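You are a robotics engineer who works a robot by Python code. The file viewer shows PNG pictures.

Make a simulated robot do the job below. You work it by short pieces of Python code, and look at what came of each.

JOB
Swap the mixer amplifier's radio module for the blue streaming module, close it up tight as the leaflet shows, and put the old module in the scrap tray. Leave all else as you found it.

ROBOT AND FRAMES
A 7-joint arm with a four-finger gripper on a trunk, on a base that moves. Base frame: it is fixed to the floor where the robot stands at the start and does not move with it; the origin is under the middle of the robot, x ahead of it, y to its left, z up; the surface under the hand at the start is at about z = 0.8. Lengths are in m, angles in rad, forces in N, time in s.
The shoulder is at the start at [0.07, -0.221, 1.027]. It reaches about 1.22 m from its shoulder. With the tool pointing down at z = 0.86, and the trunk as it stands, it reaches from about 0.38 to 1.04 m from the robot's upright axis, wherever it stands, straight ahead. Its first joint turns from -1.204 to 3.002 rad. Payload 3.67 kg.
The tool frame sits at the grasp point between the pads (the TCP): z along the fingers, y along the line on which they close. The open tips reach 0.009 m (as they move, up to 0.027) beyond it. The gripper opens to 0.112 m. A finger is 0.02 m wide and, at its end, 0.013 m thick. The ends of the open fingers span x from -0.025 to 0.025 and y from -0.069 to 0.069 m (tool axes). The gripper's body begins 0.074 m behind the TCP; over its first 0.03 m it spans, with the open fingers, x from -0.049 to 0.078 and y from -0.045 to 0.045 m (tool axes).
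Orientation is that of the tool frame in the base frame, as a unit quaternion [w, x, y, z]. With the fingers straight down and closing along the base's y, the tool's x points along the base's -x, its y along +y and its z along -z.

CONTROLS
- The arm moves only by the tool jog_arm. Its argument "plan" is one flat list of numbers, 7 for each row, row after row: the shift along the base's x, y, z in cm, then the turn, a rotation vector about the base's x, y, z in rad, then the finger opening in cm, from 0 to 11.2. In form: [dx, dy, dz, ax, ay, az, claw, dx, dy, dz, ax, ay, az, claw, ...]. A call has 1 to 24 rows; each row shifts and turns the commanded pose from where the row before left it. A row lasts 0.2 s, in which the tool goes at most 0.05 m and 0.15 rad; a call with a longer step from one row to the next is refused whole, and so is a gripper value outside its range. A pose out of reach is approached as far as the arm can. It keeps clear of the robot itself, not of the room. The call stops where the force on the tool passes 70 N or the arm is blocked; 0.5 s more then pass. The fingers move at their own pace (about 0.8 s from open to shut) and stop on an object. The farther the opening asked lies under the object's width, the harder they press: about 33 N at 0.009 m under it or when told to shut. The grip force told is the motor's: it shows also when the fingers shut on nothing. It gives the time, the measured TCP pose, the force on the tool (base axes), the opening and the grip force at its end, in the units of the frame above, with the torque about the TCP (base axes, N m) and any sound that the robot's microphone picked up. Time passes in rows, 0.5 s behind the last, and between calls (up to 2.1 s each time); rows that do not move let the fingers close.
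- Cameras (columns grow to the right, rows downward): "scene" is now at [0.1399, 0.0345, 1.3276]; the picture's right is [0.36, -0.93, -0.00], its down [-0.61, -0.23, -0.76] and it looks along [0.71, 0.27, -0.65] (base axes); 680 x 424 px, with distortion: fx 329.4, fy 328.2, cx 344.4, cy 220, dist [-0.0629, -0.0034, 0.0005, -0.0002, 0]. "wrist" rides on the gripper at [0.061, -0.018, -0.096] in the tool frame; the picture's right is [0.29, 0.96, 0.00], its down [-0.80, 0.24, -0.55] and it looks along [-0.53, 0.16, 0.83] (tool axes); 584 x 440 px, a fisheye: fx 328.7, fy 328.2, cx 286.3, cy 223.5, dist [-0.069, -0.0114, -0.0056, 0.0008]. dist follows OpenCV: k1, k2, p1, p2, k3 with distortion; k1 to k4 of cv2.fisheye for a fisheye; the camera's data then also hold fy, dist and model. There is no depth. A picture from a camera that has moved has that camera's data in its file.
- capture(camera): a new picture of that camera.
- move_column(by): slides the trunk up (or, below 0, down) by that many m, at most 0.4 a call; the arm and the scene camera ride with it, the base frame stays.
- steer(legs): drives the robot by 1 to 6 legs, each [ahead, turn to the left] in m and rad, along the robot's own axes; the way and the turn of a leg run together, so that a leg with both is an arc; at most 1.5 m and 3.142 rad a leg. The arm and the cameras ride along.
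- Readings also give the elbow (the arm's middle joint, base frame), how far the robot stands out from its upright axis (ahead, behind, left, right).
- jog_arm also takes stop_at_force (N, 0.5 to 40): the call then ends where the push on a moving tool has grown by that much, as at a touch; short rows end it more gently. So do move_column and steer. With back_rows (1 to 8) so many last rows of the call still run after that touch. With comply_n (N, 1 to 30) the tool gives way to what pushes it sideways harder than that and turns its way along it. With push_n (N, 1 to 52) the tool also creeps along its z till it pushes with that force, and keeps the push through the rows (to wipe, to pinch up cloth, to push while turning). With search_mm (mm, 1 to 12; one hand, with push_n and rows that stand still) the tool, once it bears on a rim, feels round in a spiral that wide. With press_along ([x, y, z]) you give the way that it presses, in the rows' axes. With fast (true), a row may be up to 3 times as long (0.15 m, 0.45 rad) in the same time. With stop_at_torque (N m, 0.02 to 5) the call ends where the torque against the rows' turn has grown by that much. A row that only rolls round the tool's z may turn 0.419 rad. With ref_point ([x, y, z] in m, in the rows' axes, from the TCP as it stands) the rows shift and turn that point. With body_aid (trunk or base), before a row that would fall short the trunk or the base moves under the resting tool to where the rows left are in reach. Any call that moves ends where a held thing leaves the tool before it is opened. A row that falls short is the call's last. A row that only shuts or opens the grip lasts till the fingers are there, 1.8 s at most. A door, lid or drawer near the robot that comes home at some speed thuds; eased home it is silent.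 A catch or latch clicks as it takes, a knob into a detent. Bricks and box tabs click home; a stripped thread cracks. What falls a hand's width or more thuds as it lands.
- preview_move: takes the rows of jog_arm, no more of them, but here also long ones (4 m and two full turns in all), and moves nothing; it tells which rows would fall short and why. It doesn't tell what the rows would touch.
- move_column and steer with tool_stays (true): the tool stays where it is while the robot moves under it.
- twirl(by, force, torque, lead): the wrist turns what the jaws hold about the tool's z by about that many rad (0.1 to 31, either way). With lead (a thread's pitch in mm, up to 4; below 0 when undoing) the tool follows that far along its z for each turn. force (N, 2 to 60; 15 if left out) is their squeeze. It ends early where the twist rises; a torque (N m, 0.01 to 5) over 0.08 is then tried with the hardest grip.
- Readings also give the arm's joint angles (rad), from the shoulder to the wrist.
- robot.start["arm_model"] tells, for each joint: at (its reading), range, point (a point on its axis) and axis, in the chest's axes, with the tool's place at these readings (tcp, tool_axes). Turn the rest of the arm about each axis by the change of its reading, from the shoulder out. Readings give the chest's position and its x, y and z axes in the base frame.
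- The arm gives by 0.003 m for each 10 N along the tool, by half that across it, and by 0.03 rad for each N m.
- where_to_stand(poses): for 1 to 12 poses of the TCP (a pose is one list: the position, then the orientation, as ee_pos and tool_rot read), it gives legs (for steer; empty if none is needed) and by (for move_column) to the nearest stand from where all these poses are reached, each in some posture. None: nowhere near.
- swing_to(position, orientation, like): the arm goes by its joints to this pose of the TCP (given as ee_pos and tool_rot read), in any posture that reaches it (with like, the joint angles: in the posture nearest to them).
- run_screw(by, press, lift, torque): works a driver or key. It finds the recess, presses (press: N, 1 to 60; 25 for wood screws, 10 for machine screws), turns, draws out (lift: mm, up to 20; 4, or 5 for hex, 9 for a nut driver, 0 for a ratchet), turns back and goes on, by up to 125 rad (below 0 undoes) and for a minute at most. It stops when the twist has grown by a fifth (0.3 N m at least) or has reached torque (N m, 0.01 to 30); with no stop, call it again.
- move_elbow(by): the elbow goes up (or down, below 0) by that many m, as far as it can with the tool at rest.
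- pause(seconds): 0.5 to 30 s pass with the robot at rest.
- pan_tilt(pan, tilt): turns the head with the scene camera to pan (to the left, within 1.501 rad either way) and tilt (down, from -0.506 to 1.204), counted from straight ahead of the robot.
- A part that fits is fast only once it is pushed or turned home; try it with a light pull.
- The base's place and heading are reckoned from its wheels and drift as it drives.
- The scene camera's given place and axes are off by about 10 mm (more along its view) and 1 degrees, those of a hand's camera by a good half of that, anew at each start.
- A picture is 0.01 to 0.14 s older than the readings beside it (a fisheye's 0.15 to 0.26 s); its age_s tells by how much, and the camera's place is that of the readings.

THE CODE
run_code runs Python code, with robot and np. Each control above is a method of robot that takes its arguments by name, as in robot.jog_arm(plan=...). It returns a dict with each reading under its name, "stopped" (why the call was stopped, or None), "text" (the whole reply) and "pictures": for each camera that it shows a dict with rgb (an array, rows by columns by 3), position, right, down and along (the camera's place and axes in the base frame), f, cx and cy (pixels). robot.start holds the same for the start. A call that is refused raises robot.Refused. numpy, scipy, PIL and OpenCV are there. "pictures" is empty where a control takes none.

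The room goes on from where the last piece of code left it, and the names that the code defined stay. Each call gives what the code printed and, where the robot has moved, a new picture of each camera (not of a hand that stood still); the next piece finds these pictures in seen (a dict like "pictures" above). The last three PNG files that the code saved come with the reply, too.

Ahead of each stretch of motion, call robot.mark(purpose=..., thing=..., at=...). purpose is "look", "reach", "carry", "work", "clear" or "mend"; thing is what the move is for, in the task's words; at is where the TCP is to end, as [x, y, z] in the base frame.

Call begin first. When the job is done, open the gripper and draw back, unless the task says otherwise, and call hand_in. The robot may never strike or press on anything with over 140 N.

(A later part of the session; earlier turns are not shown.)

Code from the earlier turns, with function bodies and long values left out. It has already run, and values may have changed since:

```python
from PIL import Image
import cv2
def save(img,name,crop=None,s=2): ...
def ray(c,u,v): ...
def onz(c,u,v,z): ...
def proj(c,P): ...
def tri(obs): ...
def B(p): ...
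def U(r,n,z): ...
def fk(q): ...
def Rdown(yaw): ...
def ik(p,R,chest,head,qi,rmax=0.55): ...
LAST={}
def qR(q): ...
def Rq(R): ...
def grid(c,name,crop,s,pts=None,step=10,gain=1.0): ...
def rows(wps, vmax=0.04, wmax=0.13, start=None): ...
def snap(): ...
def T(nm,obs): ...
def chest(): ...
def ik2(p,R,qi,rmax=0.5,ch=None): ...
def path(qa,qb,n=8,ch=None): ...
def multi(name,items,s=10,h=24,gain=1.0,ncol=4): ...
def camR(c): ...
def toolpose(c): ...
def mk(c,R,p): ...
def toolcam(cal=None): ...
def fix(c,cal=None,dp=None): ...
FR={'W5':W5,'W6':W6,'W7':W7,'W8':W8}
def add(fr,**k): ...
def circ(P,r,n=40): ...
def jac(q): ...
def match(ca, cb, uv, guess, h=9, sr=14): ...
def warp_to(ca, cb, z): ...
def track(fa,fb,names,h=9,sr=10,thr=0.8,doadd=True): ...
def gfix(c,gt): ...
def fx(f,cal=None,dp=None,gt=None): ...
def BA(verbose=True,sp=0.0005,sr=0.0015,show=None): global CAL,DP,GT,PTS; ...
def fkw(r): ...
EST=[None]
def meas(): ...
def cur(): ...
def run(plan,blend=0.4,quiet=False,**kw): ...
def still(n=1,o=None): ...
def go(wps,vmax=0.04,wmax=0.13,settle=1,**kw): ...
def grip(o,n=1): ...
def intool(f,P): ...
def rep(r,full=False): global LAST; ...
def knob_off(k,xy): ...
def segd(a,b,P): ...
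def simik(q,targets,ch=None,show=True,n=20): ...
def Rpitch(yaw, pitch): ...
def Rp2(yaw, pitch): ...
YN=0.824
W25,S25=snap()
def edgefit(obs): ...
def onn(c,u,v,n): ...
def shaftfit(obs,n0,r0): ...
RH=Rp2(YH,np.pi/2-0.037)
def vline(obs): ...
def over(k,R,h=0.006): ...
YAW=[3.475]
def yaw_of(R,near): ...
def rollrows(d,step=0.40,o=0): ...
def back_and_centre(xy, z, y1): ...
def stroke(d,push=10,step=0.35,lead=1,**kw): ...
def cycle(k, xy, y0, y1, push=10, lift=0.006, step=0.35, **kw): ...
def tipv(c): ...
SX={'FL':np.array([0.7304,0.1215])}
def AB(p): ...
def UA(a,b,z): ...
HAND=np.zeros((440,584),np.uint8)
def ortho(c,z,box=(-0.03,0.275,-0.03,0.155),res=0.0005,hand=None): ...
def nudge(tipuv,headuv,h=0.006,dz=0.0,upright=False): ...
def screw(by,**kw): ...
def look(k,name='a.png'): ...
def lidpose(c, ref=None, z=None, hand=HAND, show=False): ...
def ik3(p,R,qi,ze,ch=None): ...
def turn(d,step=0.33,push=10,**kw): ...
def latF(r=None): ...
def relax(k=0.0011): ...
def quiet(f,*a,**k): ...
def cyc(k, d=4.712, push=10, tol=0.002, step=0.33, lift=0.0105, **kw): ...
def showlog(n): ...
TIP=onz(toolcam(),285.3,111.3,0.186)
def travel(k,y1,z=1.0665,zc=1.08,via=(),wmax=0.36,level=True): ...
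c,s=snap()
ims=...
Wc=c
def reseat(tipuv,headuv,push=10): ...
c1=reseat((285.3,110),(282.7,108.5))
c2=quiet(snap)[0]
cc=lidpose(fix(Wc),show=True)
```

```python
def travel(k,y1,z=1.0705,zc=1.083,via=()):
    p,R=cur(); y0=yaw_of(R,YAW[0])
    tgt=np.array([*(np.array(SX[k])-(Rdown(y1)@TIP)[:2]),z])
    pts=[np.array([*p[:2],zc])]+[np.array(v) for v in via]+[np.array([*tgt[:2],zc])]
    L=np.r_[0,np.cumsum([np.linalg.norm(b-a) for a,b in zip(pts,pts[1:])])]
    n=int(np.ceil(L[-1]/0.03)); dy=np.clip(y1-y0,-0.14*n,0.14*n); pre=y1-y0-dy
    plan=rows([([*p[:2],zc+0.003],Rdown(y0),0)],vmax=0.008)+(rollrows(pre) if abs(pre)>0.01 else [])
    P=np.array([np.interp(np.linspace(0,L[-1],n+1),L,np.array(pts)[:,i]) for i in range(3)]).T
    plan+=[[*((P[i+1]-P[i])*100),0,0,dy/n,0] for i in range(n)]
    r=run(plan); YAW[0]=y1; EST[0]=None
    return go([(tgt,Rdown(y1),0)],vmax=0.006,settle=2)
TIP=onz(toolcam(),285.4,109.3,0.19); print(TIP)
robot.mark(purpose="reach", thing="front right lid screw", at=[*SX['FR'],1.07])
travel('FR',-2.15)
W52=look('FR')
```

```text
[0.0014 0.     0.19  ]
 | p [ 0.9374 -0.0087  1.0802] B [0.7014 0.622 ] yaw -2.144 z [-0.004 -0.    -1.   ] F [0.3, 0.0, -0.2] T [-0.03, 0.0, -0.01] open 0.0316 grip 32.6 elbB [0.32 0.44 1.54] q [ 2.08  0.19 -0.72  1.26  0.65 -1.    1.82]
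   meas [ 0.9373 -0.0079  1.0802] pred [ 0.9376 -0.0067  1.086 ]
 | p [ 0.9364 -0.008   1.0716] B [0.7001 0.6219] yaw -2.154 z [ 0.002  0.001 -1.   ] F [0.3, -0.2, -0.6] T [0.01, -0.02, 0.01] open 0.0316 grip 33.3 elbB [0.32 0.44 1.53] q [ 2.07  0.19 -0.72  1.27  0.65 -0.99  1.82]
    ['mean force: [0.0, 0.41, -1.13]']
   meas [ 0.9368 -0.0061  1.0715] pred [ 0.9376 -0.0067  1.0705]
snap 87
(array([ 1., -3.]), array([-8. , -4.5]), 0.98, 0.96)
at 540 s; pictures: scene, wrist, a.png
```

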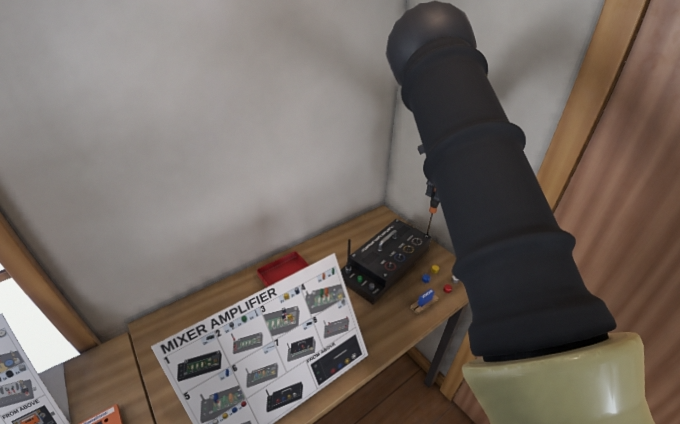

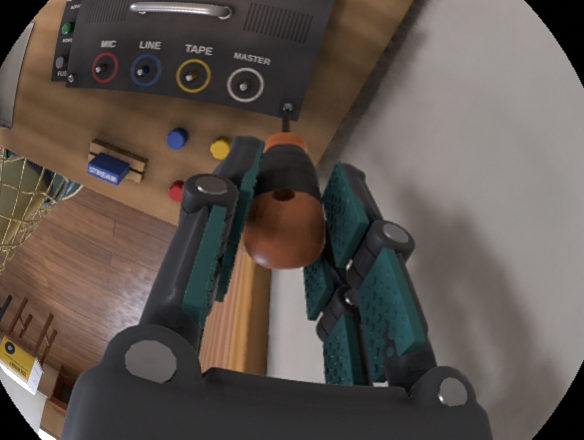

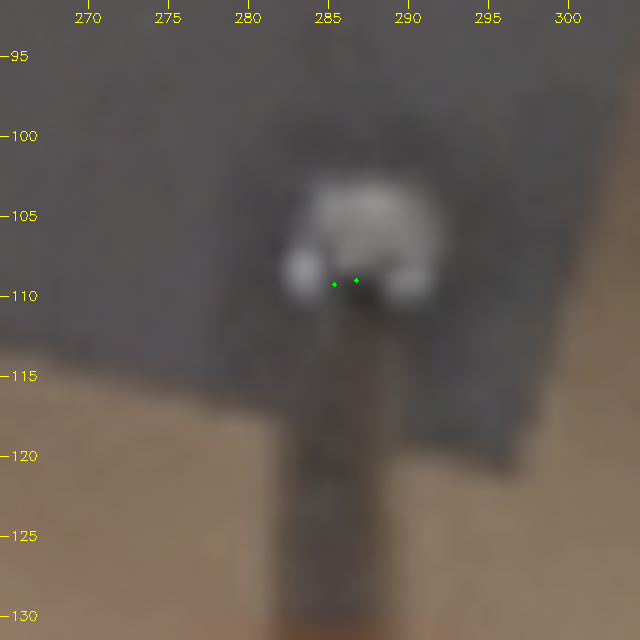

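```python
robot.mark(purpose="work", thing="front right lid screw", at=[*SX['FR'],1.064])
nudge((285.8,109.5),(287.3,107.5),h=0.007,dz=-0.003)
r=run(still(4,0),push_n=12); Wa,_=snap(); print(latF())
if cur()[0][2]<1.0662:
    r=run(relax()+rollrows(1.2,0.15)+rollrows(2.0,0.3),push_n=13); YAW[0]+=3.2
Wb,_=snap(); print(tipv(Wb),latF())
multi('a.png',[(W52,285.5,110),(Wa,285.5,110),(Wb,285.5,110)],s=14,h=30,gain=1.6,ncol=3)
```

```text
nudge [ 0.0014 -0.0002  0.    ]
 | p [ 0.9382 -0.0071  1.069 ] B [0.7009 0.6237] yaw -2.154 z [ 0.002  0.001 -1.   ] F [-0.2, -0.1, -1.2] T [-0.03, 0.01, 0.05] open 0.0316 grip 32.8 elbB [0.33 0.44 1.53] q [ 2.07  0.2  -0.71  1.27  0.65 -0.98  1.82]
   meas [ 0.9384 -0.0065  1.0692] pred [ 0.9387 -0.0067  1.0679]
 | p [ 0.9385 -0.0067  1.0668] B [0.7008 0.6242] yaw -2.154 z [ 0.004  0.    -1.   ] F [-1.3, -0.1, 11.6] T [0.11, 0.24, -0.04] open 0.0316 grip 33.1 elbB [0.33 0.44 1.53] q [ 2.06  0.2  -0.71  1.26  0.66 -0.98  1.82]
    ['mean force: [-0.12, 0.14, 6.51]']
   meas [ 0.9383 -0.0063  1.0665] pred [ 0.9387 -0.0067  1.0679]
snap 88
[-1.2903  0.5914  0.    ]
snap 89
(array([-0.75, -3.  ]), array([-8. , -4.5]), 0.99, 0.96) [-1.2903  0.5914  0.    ]
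at 542 s; pictures: scene, wrist, a.png
```

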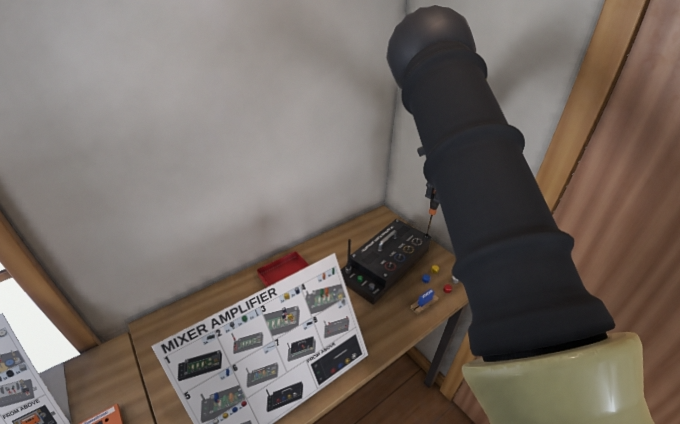

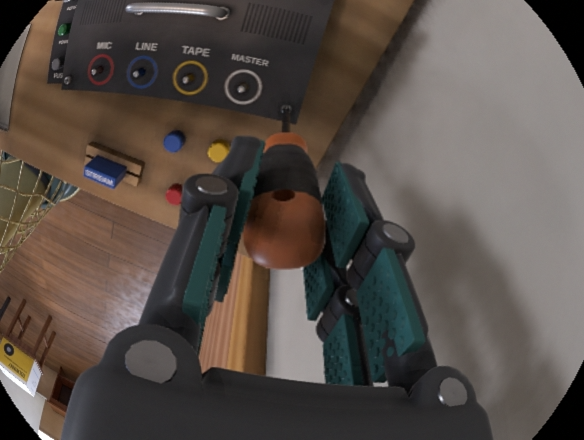

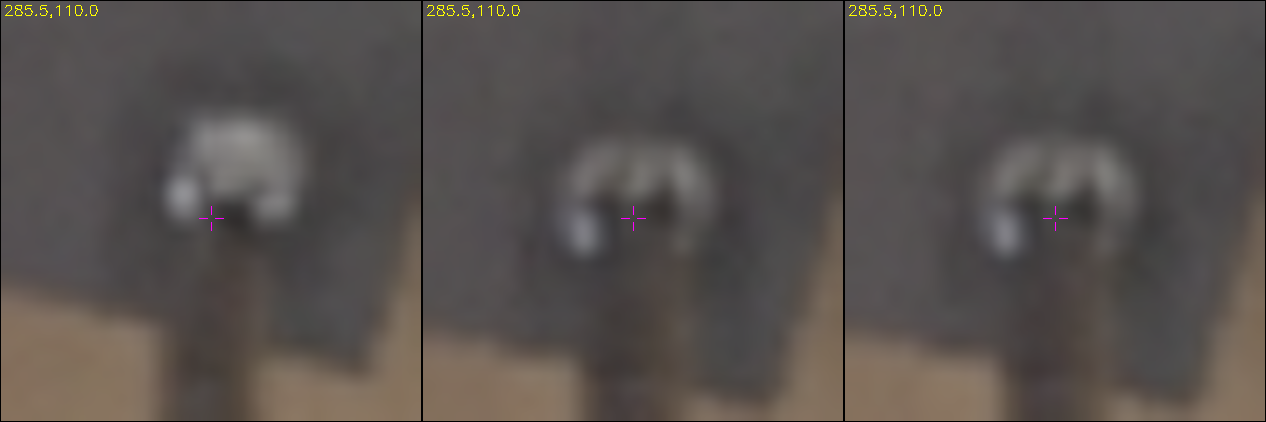

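```python
r=run(relax(0.0008)+rollrows(1.5,0.15),push_n=13); YAW[0]+=1.5
Wa,_=snap(); print(latF())
if cur()[0][2]<1.0655:
    r=run(relax()+rollrows(1.7,0.3),push_n=11); YAW[0]+=1.7
Wb,_=snap(); print(tipv(Wb),latF())
multi('a.png',[(Wa,285.5,110),(Wb,285.5,110)],s=14,h=30,gain=1.6,ncol=2)
```

```text
| p [ 0.9368 -0.0065  1.0644] B [0.6994 0.6232] yaw -0.654 z [ 0.004  0.007 -1.   ] F [0.1, -1.2, 12.1] T [-0.08, 0.01, -0.03] open 0.0316 grip 32.7 elbB [0.39 0.38 1.56] q [ 2.18  0.38 -0.44  1.26  0.21 -0.89  0.57]
   meas [ 0.9368 -0.0062  1.0645] pred [ 0.9373 -0.0059  1.0665]
snap 90
[-0.0538 -0.4301  0.    ]
 | p [ 0.9378 -0.0066  1.065 ] B [0.7002 0.6238] yaw 1.041 z [ 0.01 -0.01 -1.  ] F [0.9, -2.0, 9.7] T [-0.45, -0.34, 0.03] open 0.0316 grip 32.6 elbB [0.47 0.3  1.56] q [ 2.26  0.59 -0.13  1.27 -0.34 -0.89 -0.78]
   meas [ 0.9364 -0.0068  1.0651] pred [ 0.9368 -0.0062  1.0645]
snap 91
(array([ 0.5, -2.5]), array([-7.  , -5.25]), 0.99, 0.95) [ 1.828  -2.4194  0.    ]
at 546 s; pictures: scene, wrist, a.png
```

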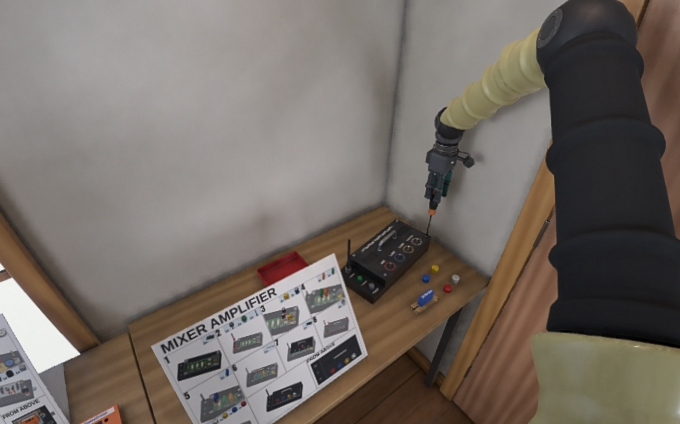

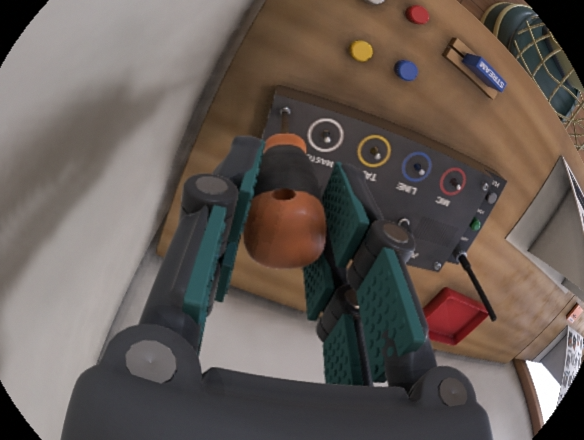

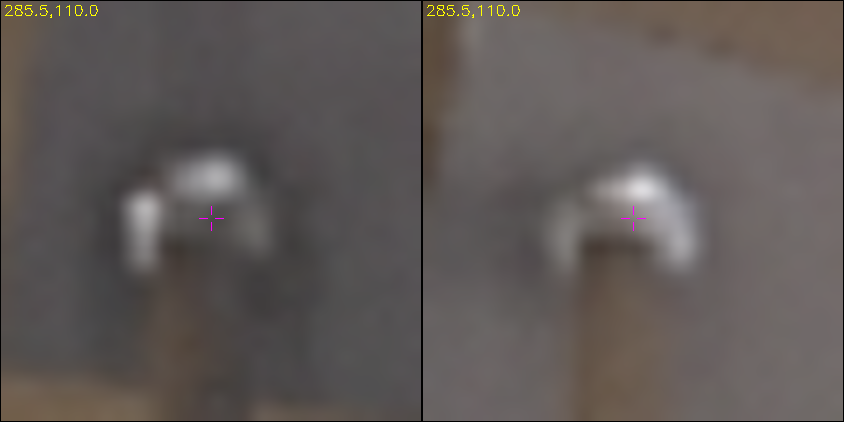

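```python
p,R=cur(); rl=latF()*0.0005
run([[rl[0]*100,rl[1]*100,0.6,0,0,0,0],[0,0,0.6,0,0,0,0]])
rep(robot.move_elbow(by=-0.28)); EST[0]=None
TIP=onz(toolcam(),284.6,111,0.19); print(TIP)
y1=YAW[0]-np.pi
run(rollrows(y1-yaw_of(cur()[1],YAW[0]))); YAW[0]=y1
go([([*(SX['FR']-(Rdown(y1)@TIP)[:2]),1.0705],Rdown(y1),0)],vmax=0.005,settle=2)
W53=look('FR')
```

```text
| p [ 0.9387 -0.0066  1.0699] B [0.7009 0.6244] yaw 1.043 z [-0.004  0.002 -1.   ] F [1.1, -0.6, -1.2] T [-0.01, -0.03, 0.04] open 0.0316 grip 33.1 elbB [0.47 0.3  1.56] q [ 2.26  0.6  -0.13  1.26 -0.33 -0.92 -0.79]
   meas [ 0.9385 -0.0065  1.0698] pred [ 0.9373 -0.008   1.0771]
 | p [ 0.9387 -0.0066  1.07  ] B [0.7009 0.6244] yaw 1.043 z [-0.004  0.002 -1.   ] F [-0.1, 0.4, -0.1] T [0.05, 0.01, -0.02] open 0.0316 grip 32.7 elbB [0.6  0.16 1.32] q [ 1.61  1.15  1.46  1.26 -1.53 -1.51 -0.33]
[-0.0004 -0.0002  0.19  ]
 | p [ 0.9398 -0.0067  1.0693] B [0.7018 0.6251] yaw -2.083 z [-0.001  0.002 -1.   ] F [0.3, 0.4, -1.0] T [-0.02, 0.01, 0.01] open 0.0316 grip 32.9 elbB [0.6  0.15 1.32] q [ 1.63  1.15  1.43  1.26 -1.52 -1.5   2.79]
   meas [ 0.9395 -0.0065  1.0695] pred [ 0.9385 -0.0059  1.0697]
 | p [ 0.9395 -0.0083  1.0712] B [0.7026 0.6237] yaw -2.093 z [-0.002 -0.001 -1.   ] F [0.2, 0.2, -1.5] T [0.0, -0.01, 0.04] open 0.0316 grip 32.3 elbB [0.6  0.15 1.33] q [ 1.64  1.15  1.43  1.26 -1.52 -1.5   2.8 ]
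    ['mean force: [-0.21, -0.1, -0.92]']
   meas [ 0.9389 -0.0066  1.0712] pred [ 0.9387 -0.0054  1.0705]
snap 92
(array([ 0.25, -2.75]), array([-8., -5.]), 0.99, 0.96)
at 554 s; pictures: scene, wrist, a.png
```

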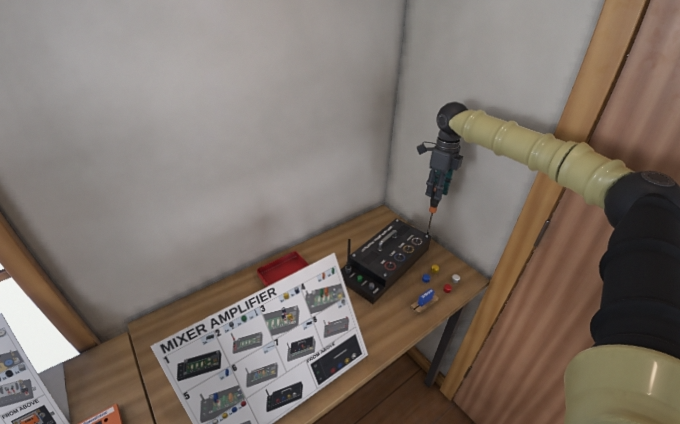

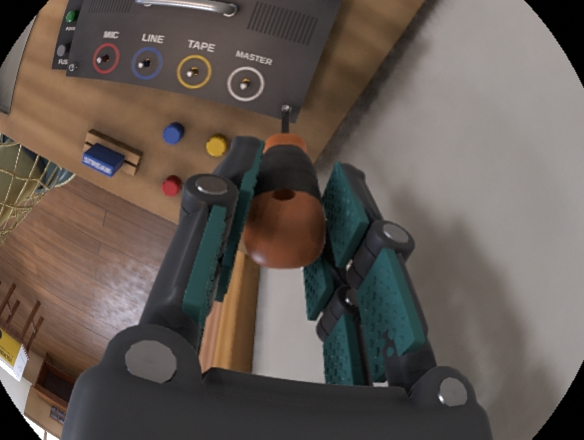

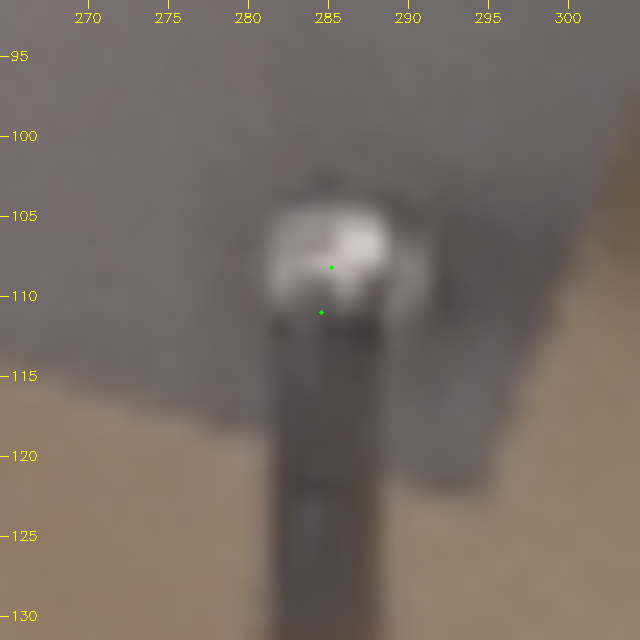

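```python
nudge((285,110.7),(286.0,109),h=0.006,dz=-0.002)
r=run(still(4,0),push_n=10)
LOG=[]
if cur()[0][2]<1.0668:
    r=run(relax()+rollrows(np.pi,0.3),push_n=10); YAW[0]+=np.pi; print(latF())
    for i in range(4):
        if not cyc('FR',d=np.pi,tol=0.0018): break
    showlog(4)
```

```text
nudge [ 0.0009 -0.0001 -0.    ]
 | p [ 0.9382 -0.0057  1.07  ] B [0.6999 0.6248] yaw -2.093 z [-0.002 -0.001 -1.   ] F [-1.1, -0.6, -0.3] T [0.03, -0.02, 0.01] open 0.0316 grip 32.4 elbB [0.6  0.15 1.33] q [ 1.63  1.15  1.43  1.26 -1.52 -1.5   2.8 ]
   meas [ 0.9379 -0.0058  1.0701] pred [ 0.9397 -0.0059  1.0688]
 | p [ 0.9378 -0.005   1.0638] B [0.6992 0.625 ] yaw -2.093 z [ 0.003 -0.001 -1.   ] F [1.0, -1.2, 10.2] T [-0.05, -0.07, -0.04] open 0.0316 grip 33.2 elbB [0.6  0.15 1.32] q [ 1.63  1.15  1.42  1.26 -1.52 -1.49  2.8 ]
    ['mean force: [0.37, -0.09, 5.21]']
   meas [ 0.938  -0.0047  1.0636] pred [ 0.9397 -0.0059  1.0688]
 | p [ 0.9366 -0.008   1.0652] B [0.7003 0.622 ] yaw 1.047 z [ 0.007 -0.    -1.   ] F [1.3, -1.6, 9.7] T [-0.18, -0.11, -0.02] open 0.0316 grip 32.5 elbB [0.6  0.16 1.34] q [ 1.75  1.14  1.24  1.27 -1.45 -1.43 -0.34]
   meas [ 0.937  -0.0073  1.0654] pred [ 0.938  -0.0047  1.0636]
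[ 0.5914 -0.9677  0.    ]
NOT SEATED z0 1.0654 up 1.0705 z 1.0676 [-0.0538 -0.7527  0.    ] None
at 561 s; pictures: scene, wrist, a.png
```

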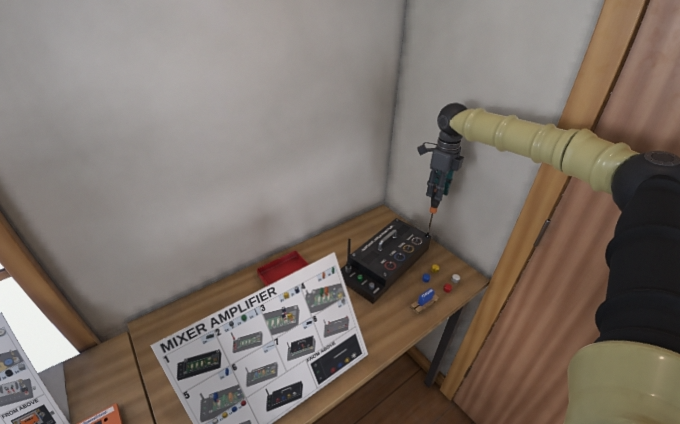

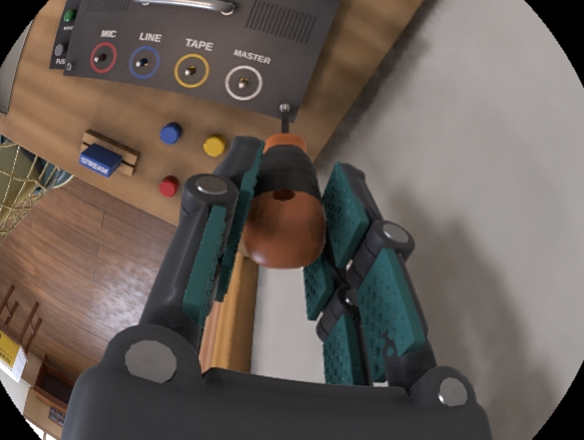

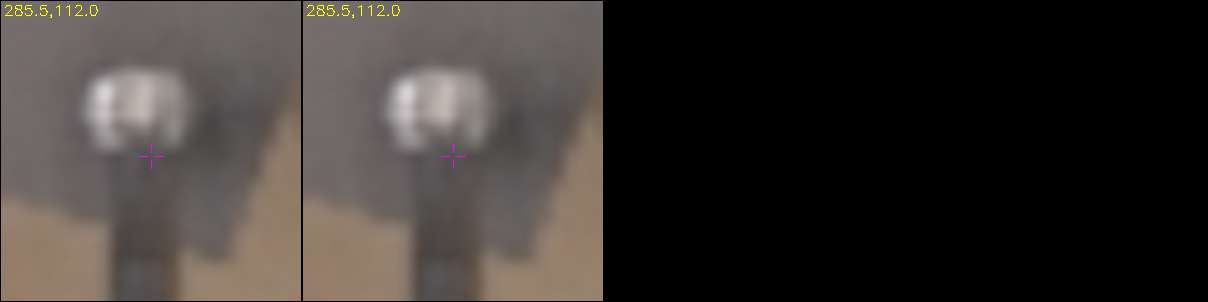

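```python
GOOD=[None]
def bgshift(ref,c):
    # shift of the lid around the screw between two pictures at the same wrist turn
    A=cv2.cvtColor(ref['rgb'],cv2.COLOR_RGB2GRAY).astype(np.float32); Bm=cv2.cvtColor(c['rgb'],cv2.COLOR_RGB2GRAY).astype(np.float32)
    hp=lambda x: x-cv2.GaussianBlur(x,(0,0),4)
    A=hp(A); Bm=hp(Bm); x0,x1,y0,y1=215,355,55,128; s=8
    m=(1-HAND[y0:y1,x0:x1]).astype(np.float32)
    r=cv2.matchTemplate(Bm[y0-s:y1+s,x0-s:x1+s],A[y0:y1,x0:x1]*m,cv2.TM_CCORR); r=cv2.resize(r,None,fx=8,fy=8,interpolation=cv2.INTER_CUBIC)
    l=cv2.minMaxLoc(r)[3]; return np.array([(l[0]-3.5)/8-s,(l[1]-3.5)/8-s])
def cyc(k,d=4.712,push=10,tol=0.0018,step=0.33,lift=0.0105,back=None,**kw):
    z0=cur()[0][2]; back=d if back is None else back
    r=quiet(run,[[0,0,lift*100,0,0,0,0]]+rollrows(-back,0.41)); YAW[0]-=back
    r=quiet(run,still(4,0),push_n=push); z1=cur()[0][2]; c1,_=quiet(snap); note=''
    if z1>z0+tol and GOOD[0] is not None:
        sh=bgshift(GOOD[0],c1)+[0,0.6]; note='reseat %s from %.4f'%(np.round(sh,1),z1)
        if np.abs(sh).max()<5: c1=quiet(reseat,(285.2,110),(285.2+sh[0],110+sh[1]),push); z1=cur()[0][2]
    f1=latF()
    if z1>z0+tol or z1<z0-0.003 or LAST['stopped']:
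        print('NOT SEATED z0 %.4f z %.4f'%(z0,z1),f1,LAST['stopped'],note); LOG.append((k,cur()[0],0,c1,c1)); return False
    GOOD[0]=c1
    r=quiet(run,relax(0.0008)+rollrows(d,step),push_n=push,**kw); p,R=cur(); y=yaw_of(R,YAW[0]+(d if not r['stopped'] else d/2)); dy=y-YAW[0]; YAW[0]=y
    c2,_=quiet(snap); LOG.append((k,p.copy(),dy,c1,c2))
    ex=[l for l in r['text'].split('\n') if 'heard' in l]
    print('seat %.4f end %.4f'%(z1,p[2]),'xy',p[:2],'turn %.2f'%dy,'Fseat',np.round(f1[:2],1),'Fend',np.round(latF()[:2],1),'Fz',r['wrist_force'][2],'Tz',r['torque'][2],'open',r['opening'],tipv(c2)[1],'elb z %.2f'%r['elbow'][2],r['stopped'] and r['stopped'][:60],ex,note)
    return not r['stopped']
c1=reseat((284.9,110.2),(284.0,107.8))
if cur()[0][2]<1.0668:
    GOOD[0]=c1
    r=run(relax(0.0008)+rollrows(np.pi,0.3),push_n=10); YAW[0]+=np.pi; print(latF())
    for i in range(4):
        if not cyc('FR',d=np.pi): break
    showlog(4)
```

```text
nudge [-0.0003  0.0016  0.    ]
 | p [ 0.9396 -0.0056  1.0648] B [0.7009 0.6258] yaw -2.092 z [-0.002 -0.001 -1.   ] F [0.1, -1.1, 9.5] T [-0.03, 0.03, 0.04] open 0.0316 grip 32.5 elbB [0.6  0.16 1.36] q [ 1.82  1.12  1.14  1.26 -1.4  -1.4   2.79]
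    ['mean force: [0.09, 0.38, 6.15]']
   meas [ 0.9395 -0.0048  1.0647] pred [ 0.9387 -0.0059  1.0711]
 | p [ 0.9397 -0.0056  1.0652] B [0.701  0.6259] yaw 1.047 z [-0.004 -0.005 -1.   ] F [0.0, -1.0, 9.4] T [-0.26, -0.01, 0.01] open 0.0316 grip 32.8 elbB [0.6  0.16 1.37] q [ 1.88  1.11  1.04  1.25 -1.36 -1.38 -0.36]
   meas [ 0.9397 -0.0059  1.0653] pred [ 0.9395 -0.0048  1.0647]
[ 0.0538 -1.3978  0.    ]
seat 1.0655 end 1.0658 xy [ 0.9389 -0.0058] turn 3.14 Fseat [-0.7 -0.6] Fend [-0.2 -1. ] Fz 11.2 Tz -0.04 open 0.0316 [-7.5  -4.75] elb z 1.40 None [] 
seat 1.0656 end 1.0661 xy [ 0.9393 -0.0067] turn 3.14 Fseat [-0.1  0.3] Fend [ 0.1 -0.2] Fz 9.4 Tz -0.05 open 0.0316 [-7.25 -4.75] elb z 1.42 None [] 
seat 1.0662 end 1.0670 xy [ 0.9386 -0.0049] turn 3.14 Fseat [-0.  -0.4] Fend [ 1.  -2.3] Fz 8.2 Tz -0.01 open 0.0316 [-7.25 -5.  ] elb z 1.44 None [] 
seat 1.0665 end 1.0673 xy [ 0.9387 -0.0064] turn 3.15 Fseat [ 0.1 -0.4] Fend [ 0.9 -1. ] Fz 7.9 Tz 0.04 open 0.0316 [-7.25 -5.  ] elb z 1.46 None []
at 593 s; pictures: scene, wrist, a.png
```

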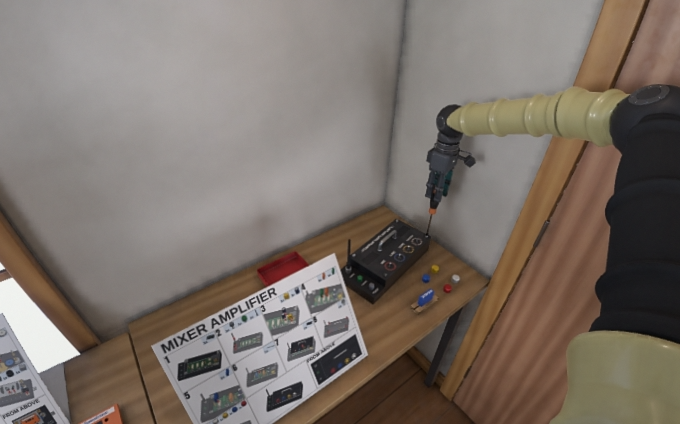

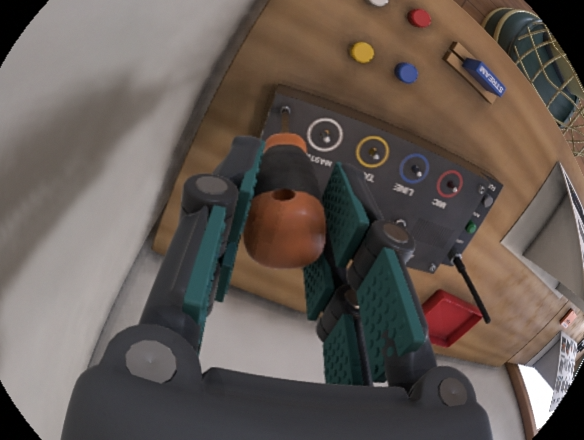

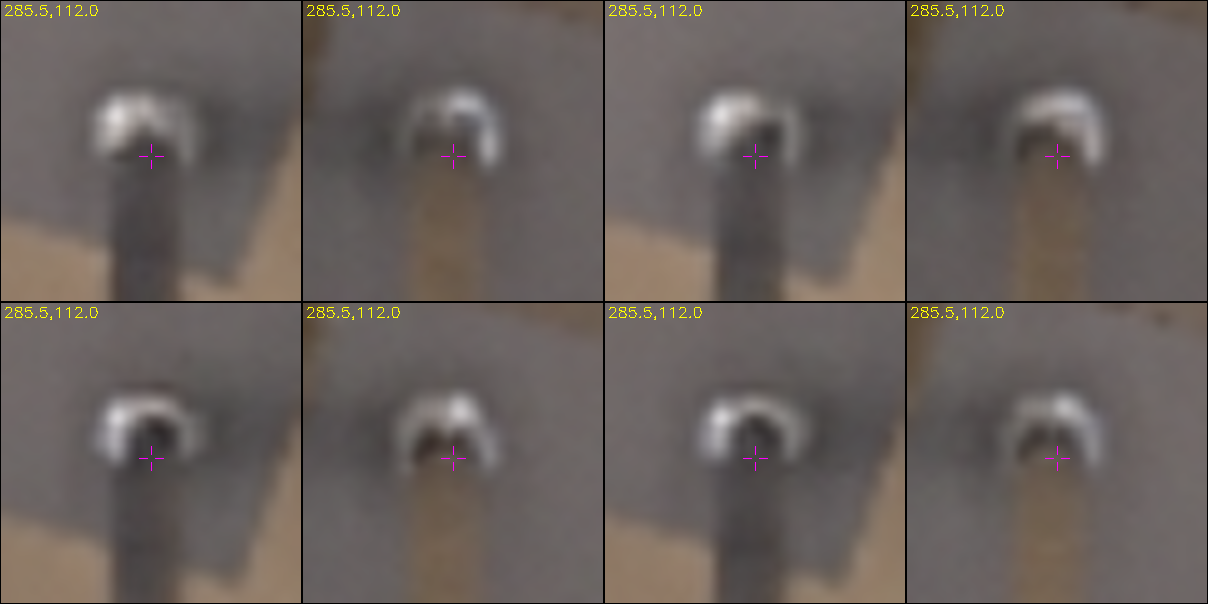

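```python
for i in range(4):
    if not cyc('FR',d=np.pi): break
showlog(4)
```

```text
seat 1.0673 end 1.0671 xy [ 0.9379 -0.0055] turn 3.14 Fseat [-0.1 -0.7] Fend [ 0.3 -2. ] Fz 8.9 Tz -0.02 open 0.0316 [-7.5 -5. ] elb z 1.48 None [] 
seat 1.0670 end 1.0671 xy [ 0.9382 -0.0051] turn 3.14 Fseat [-0.2 -0.8] Fend [ 0.3 -0.5] Fz 9.1 Tz 0.0 open 0.0316 [-7.25 -5.  ] elb z 1.49 None [] 
seat 1.0670 end 1.0674 xy [ 0.9384 -0.006 ] turn 3.15 Fseat [-0.  -0.3] Fend [-0.1 -0.8] Fz 9.5 Tz 0.02 open 0.0316 [-7.   -5.25] elb z 1.50 None [] 
NOT SEATED z0 1.0674 z 1.0707 [ 1.3978 -0.9677  0.    ] None reseat [ 1.2 -1. ] from 1.0723
at 617 s; pictures: scene, wrist, a.png
```

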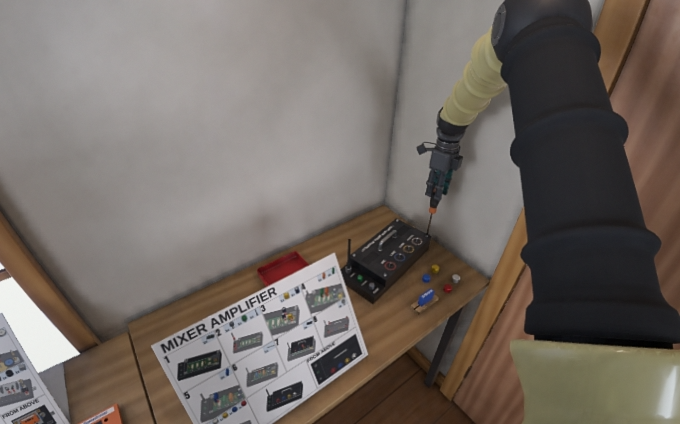

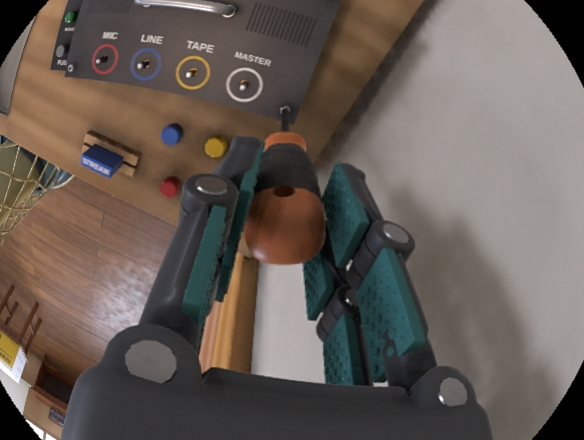

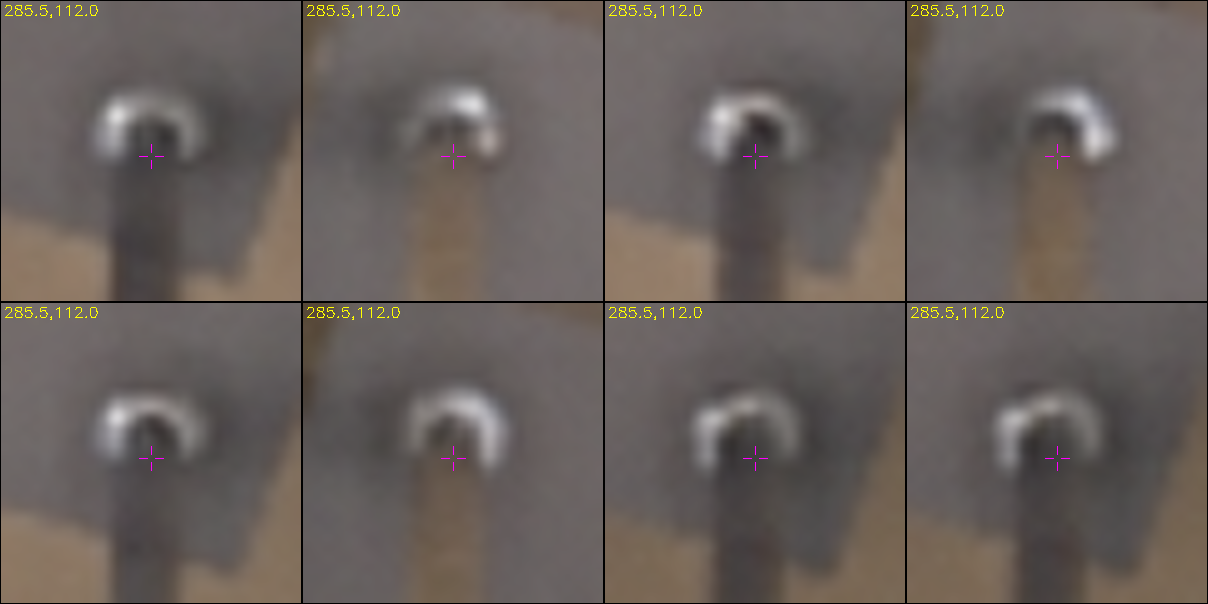

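```python
robot.mark(purpose="clear", thing="front right lid screw", at=[*SX['FR'],1.095])
p,R=cur(); rl=latF()*0.001
r=run([[rl[0]*100,rl[1]*100,0.3,0,0,0,0]]+[[0,0,0.3,0,0,0,0]]*4+[[0,0,0.6,0,0,0,0]]*3+still(2,0))
W54=look('FR'); print(W54['p'])
seq=[(U(.60,.60,1.115),Rp2(YN+0.2,0),0),(U(.47,.55,1.115),Rp2(YN+0.1,0.08),0),(U(.41,.44,1.075),Rp2(YN+0.05,0.65),0),(U(.37,.36,.935),Rp2(YN,1.3),0),(U(.36,.352,.85),Rp2(YN,np.pi/2-0.037),0,0.025)]
q=simik(LAST['joint angles'],seq)
plan=rows(seq,vmax=0.04,wmax=0.12)
print(len(plan),robot.preview_move(plan=[float(x) for r_ in plan[:24] for x in r_])['text'])
for s in seq: print(B(s[0]+0.194*s[1][:,2]))
```

```text
| p [ 0.9408 -0.0071  1.0983] B [0.7028 0.6255] yaw -2.092 z [-0.001  0.002 -1.   ] F [0.2, 0.1, -0.8] T [0.01, 0.0, 0.01] open 0.0316 grip 32.7 elbB [0.41 0.34 1.58] q [ 2.26  0.44 -0.34  1.26  0.   -0.92  2.14]
    ['mean force: [0.16, -0.05, -0.76]']
   meas [ 0.941  -0.0065  1.0981] pred [ 0.9401 -0.0052  1.1037]
snap 111
(array([ 0.75, -4.  ]), array([-7.75, -8.  ]), 0.99, 0.94)
[ 0.9408 -0.0071  1.0983]
[ 2.4   0.33 -0.36  1.55  0.02 -0.79  2.22] elb [0.36 0.33 1.65] maxr 0.41 fore 0.423 hand 0.323 lim 0.57 j6 0.79
[ 2.56  0.23 -0.33  1.93  0.11 -0.53  2.33] elb [0.3  0.29 1.71] maxr 0.36 fore 0.341 hand 0.198 lim 0.41 j6 0.53
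[ 2.89  0.78 -0.42  2.41 -0.04  0.24  2.11] elb [0.49 0.05 1.65] maxr 0.49 fore 0.337 hand 0.173 lim 0.07 j6 0.01
[ 3.13  1.45 -1.07  2.39 -1.16  0.91  2.33] elb [ 0.61 -0.08  1.34] maxr 0.61 fore 0.365 hand 0.146 lim -0.19 j6 0.28
[ 3.08  1.7  -1.13  2.17 -1.51  1.09  2.44] elb [ 0.6  -0.09  1.21] maxr 0.61 fore 0.327 hand 0.115 lim -0.16 j6 0.92
22 every row is in reach
[0.6   0.6   0.921]
[0.4686 0.5654 0.9216]
[0.4055 0.5573 0.9206]
[0.3722 0.5469 0.8831]
[0.3623 0.5459 0.8428]
at 619 s; pictures: scene, wrist, a.png
```

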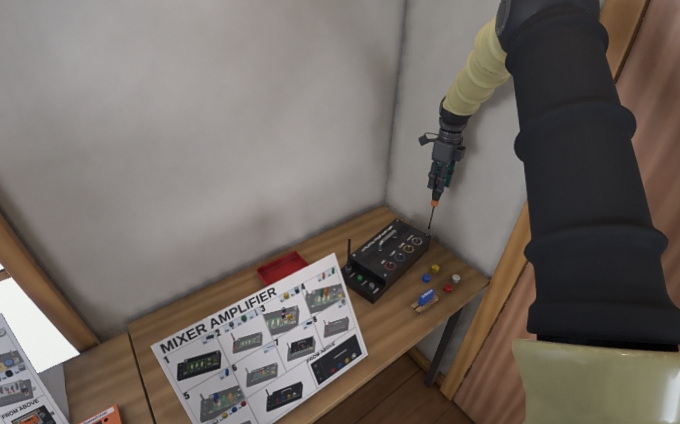

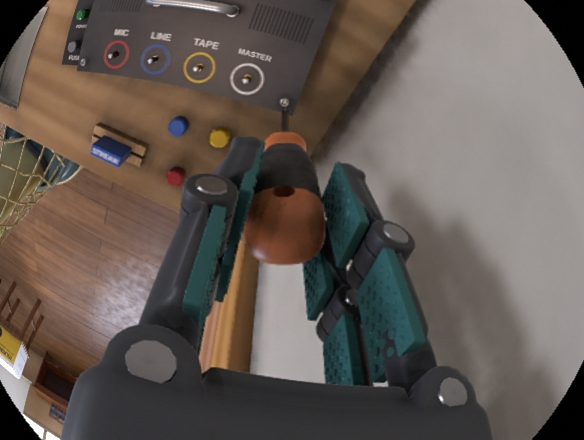

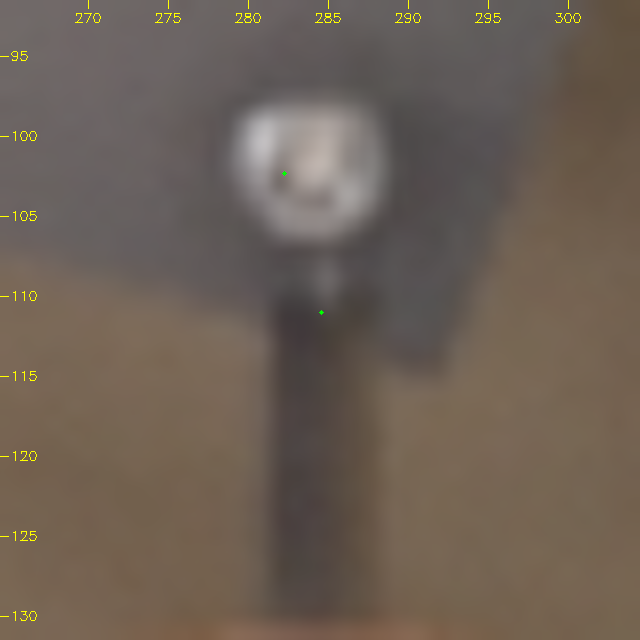

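```python
robot.mark(purpose="carry", thing="screwdriver", at=list(U(0.36,0.356,0.8145)))
r=run(plan+still(2,0))
W55,S55=snap(); print(tipv(W55))
```

```text
| p [0.502  0.0191 0.8469] B [0.3597 0.3507] yaw -2.419 z [ 0.68   0.732 -0.041] F [-0.1, -0.7, -1.1] T [-0.02, 0.0, 0.01] open 0.0316 grip 32.5 elbB [ 0.58 -0.14  1.19] q [ 2.56  1.78 -0.55  2.16 -1.57  0.96  2.44]
    ['mean force: [-0.44, 0.1, -0.85]']
   meas [0.5015 0.0186 0.8465] pred [0.5031 0.0198 0.85  ]
snap 112
(array([-0.5 , -2.75]), array([-6.75, -8.  ]), 0.99, 0.9)
at 624 s; pictures: scene, wrist
```

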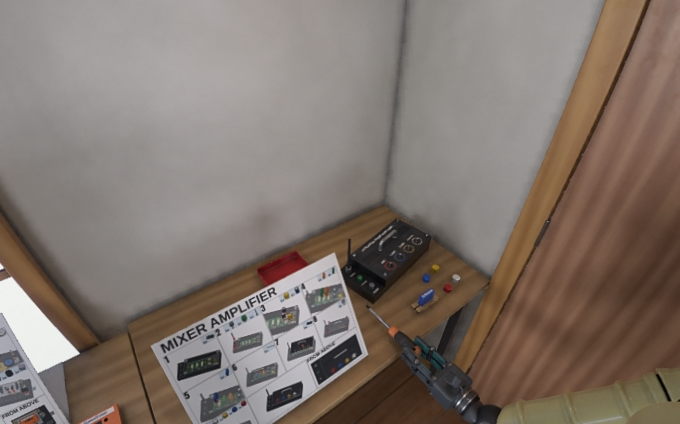

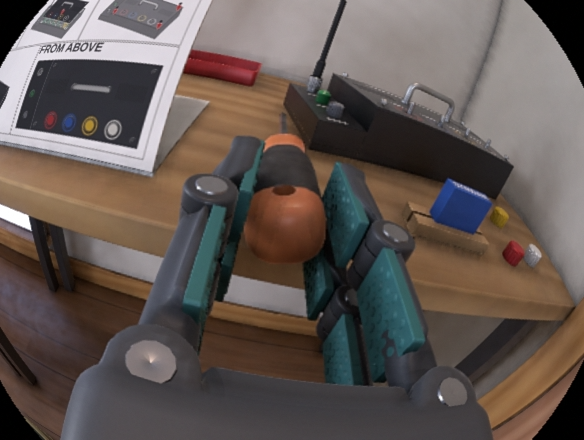

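```python
grid(W55,'a.png',(320,60,520,175),7,gain=1.3)
EST[0]=None
pH=U(0.3595,0.357,0.8148)
go([(pH+[0,0,0.008],RH,0)],vmax=0.012,settle=0)
r=go([(pH+[0,0,-0.004],RH,0)],vmax=0.002,stop_at_force=2.5,settle=0)
W56,S56=snap(); print(tipv(W56))
```

```text
| p [0.5076 0.023  0.8236] B [0.3612 0.3574] yaw -2.332 z [ 0.675  0.737 -0.037] F [0.5, -0.7, -1.0] T [-0.07, 0.03, 0.02] open 0.0316 grip 32.8 elbB [ 0.57 -0.15  1.16] q [ 2.59  1.85 -0.56  2.11 -1.62  0.91  2.46]
   meas [0.5069 0.0226 0.8232] pred [0.5061 0.0239 0.8228]
STOP stopped in row 5: the force on the tool changed by as much as was asked; the commanded pose now lies on the row's line, as far along as the tool got | p [0.5077 0.0226 0.8176] B [0.3615 0.3571] yaw -2.281 z [ 0.676  0.736 -0.036] F [-0.8, -0.8, -0.9] T [-0.02, 0.01, -0.01] open 0.0316 grip 33.0 elbB [ 0.57 -0.15  1.16] q [ 2.6   1.86 -0.56  2.1  -1.63  0.9   2.47]
   meas [0.5075 0.0232 0.8182] pred [0.5061 0.0239 0.8108]
snap 113
(array([-0.5 , -2.75]), array([-6.5, -8. ]), 0.99, 0.9)
at 628 s; pictures: scene, wrist, a.png
```

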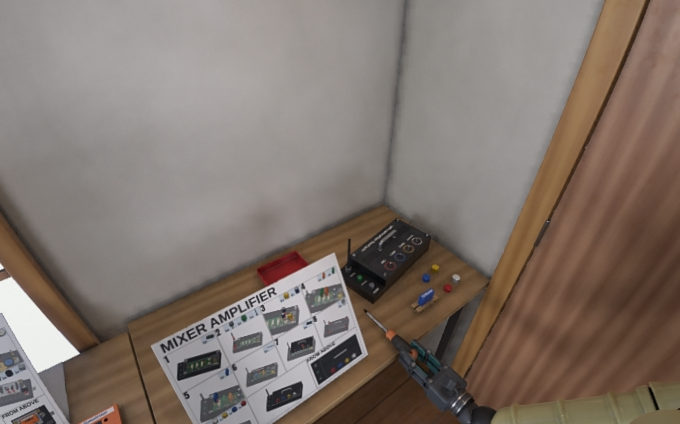

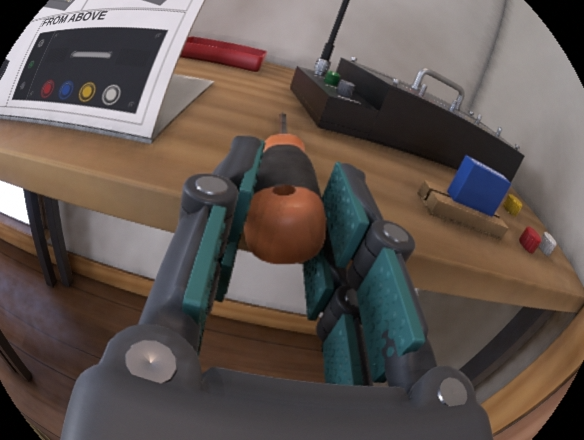

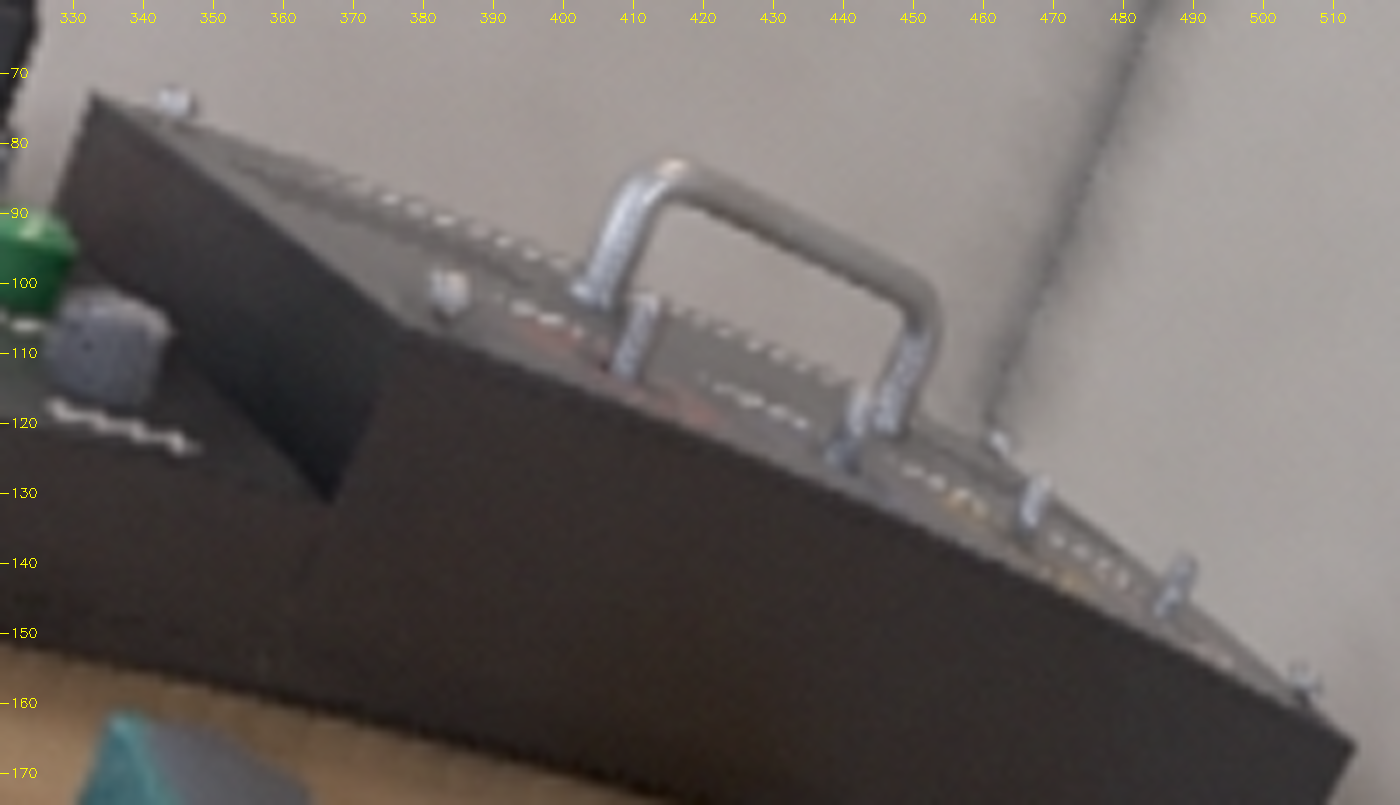

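```python
p,R=cur()
r=run([[0,0,-0.12,0,0,0,0]]*2+still(2,0))
W57,S57=snap(); print(tipv(W57))
```

```text
| p [0.507  0.0235 0.8175] B [0.3604 0.3573] yaw -2.355 z [ 0.674  0.738 -0.027] F [-1.3, -0.2, 5.2] T [0.21, -0.08, 0.06] open 0.0316 grip 32.5 elbB [ 0.56 -0.15  1.15] q [ 2.6   1.86 -0.56  2.09 -1.64  0.91  2.48]
    ['mean force: [-1.54, -0.91, 6.55]']
   meas [0.5065 0.0237 0.8177] pred [0.5075 0.0232 0.8158]
snap 114
(array([-0.5 , -2.75]), array([-6.5, -8. ]), 0.99, 0.9)
at 628 s; pictures: scene, wrist
```

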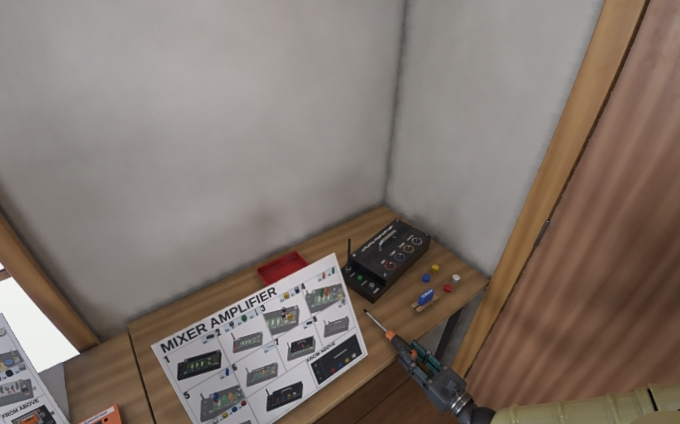

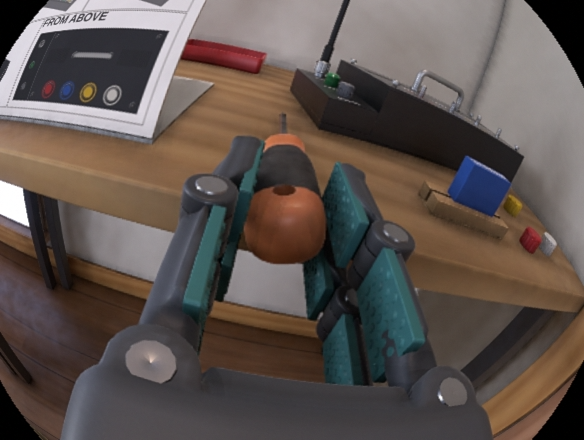

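```python
robot.mark(purpose="clear", thing="screwdriver", at=list(U(0.36,0.31,0.83)))
r=run([[0,0,0.2,0,0,0,0],[0,0,0,0,0,0,5.0]])
W58,S58=snap(); FR['W58']=W58; print(tipv(W58))
```

```text
| p [0.5081 0.0231 0.8171] B [0.3615 0.3578] yaw -2.349 z [ 0.679  0.733 -0.038] F [0.2, -0.7, 0.1] T [-0.02, 0.01, -0.04] open 0.0492 grip 0.1 elbB [ 0.57 -0.15  1.15] q [ 2.6   1.86 -0.56  2.1  -1.62  0.9   2.46]
   meas [0.5079 0.0237 0.8176] pred [0.5071 0.0234 0.8186]
snap 115
(array([ 3.5 , -2.75]), array([-3., -8.]), 0.98, 0.41)
at 629 s; pictures: scene, wrist
```

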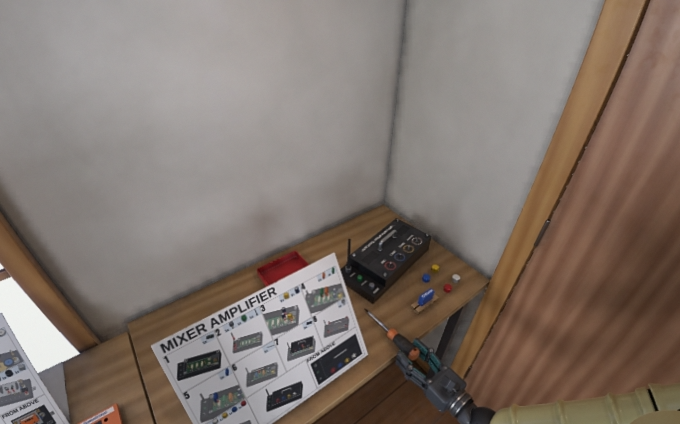

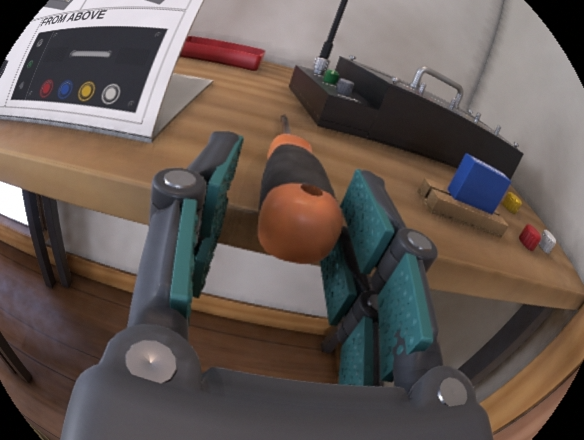

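```python
W58,_=snap(); FR['W58']=W58
r=run(still(3,6.8))
W59,S59=snap(); FR['W59']=W59
ims=[cv2.resize((255*(c['rgb'][100:290,215:395]/255)**0.8).astype(np.uint8),None,fx=2.6,fy=2.6,interpolation=cv2.INTER_CUBIC) for c in (W57,W58,W59)]
Image.fromarray(np.hstack(ims)).save('a.png')
```

```text
snap 116
 | p [0.5066 0.0237 0.8173] B [0.36   0.3572] yaw -2.330 z [ 0.68   0.732 -0.04 ] F [-0.3, 0.4, 0.9] T [-0.03, 0.0, 0.0] open 0.0676 grip 0.1 elbB [ 0.56 -0.15  1.15] q [ 2.6   1.86 -0.56  2.1  -1.62  0.9   2.46]
    ['mean force: [-0.07, -0.08, 0.3]']
   meas [0.5064 0.0242 0.8176] pred [0.5074 0.0235 0.8182]
snap 117
at 630 s; pictures: scene, wrist, a.png
```

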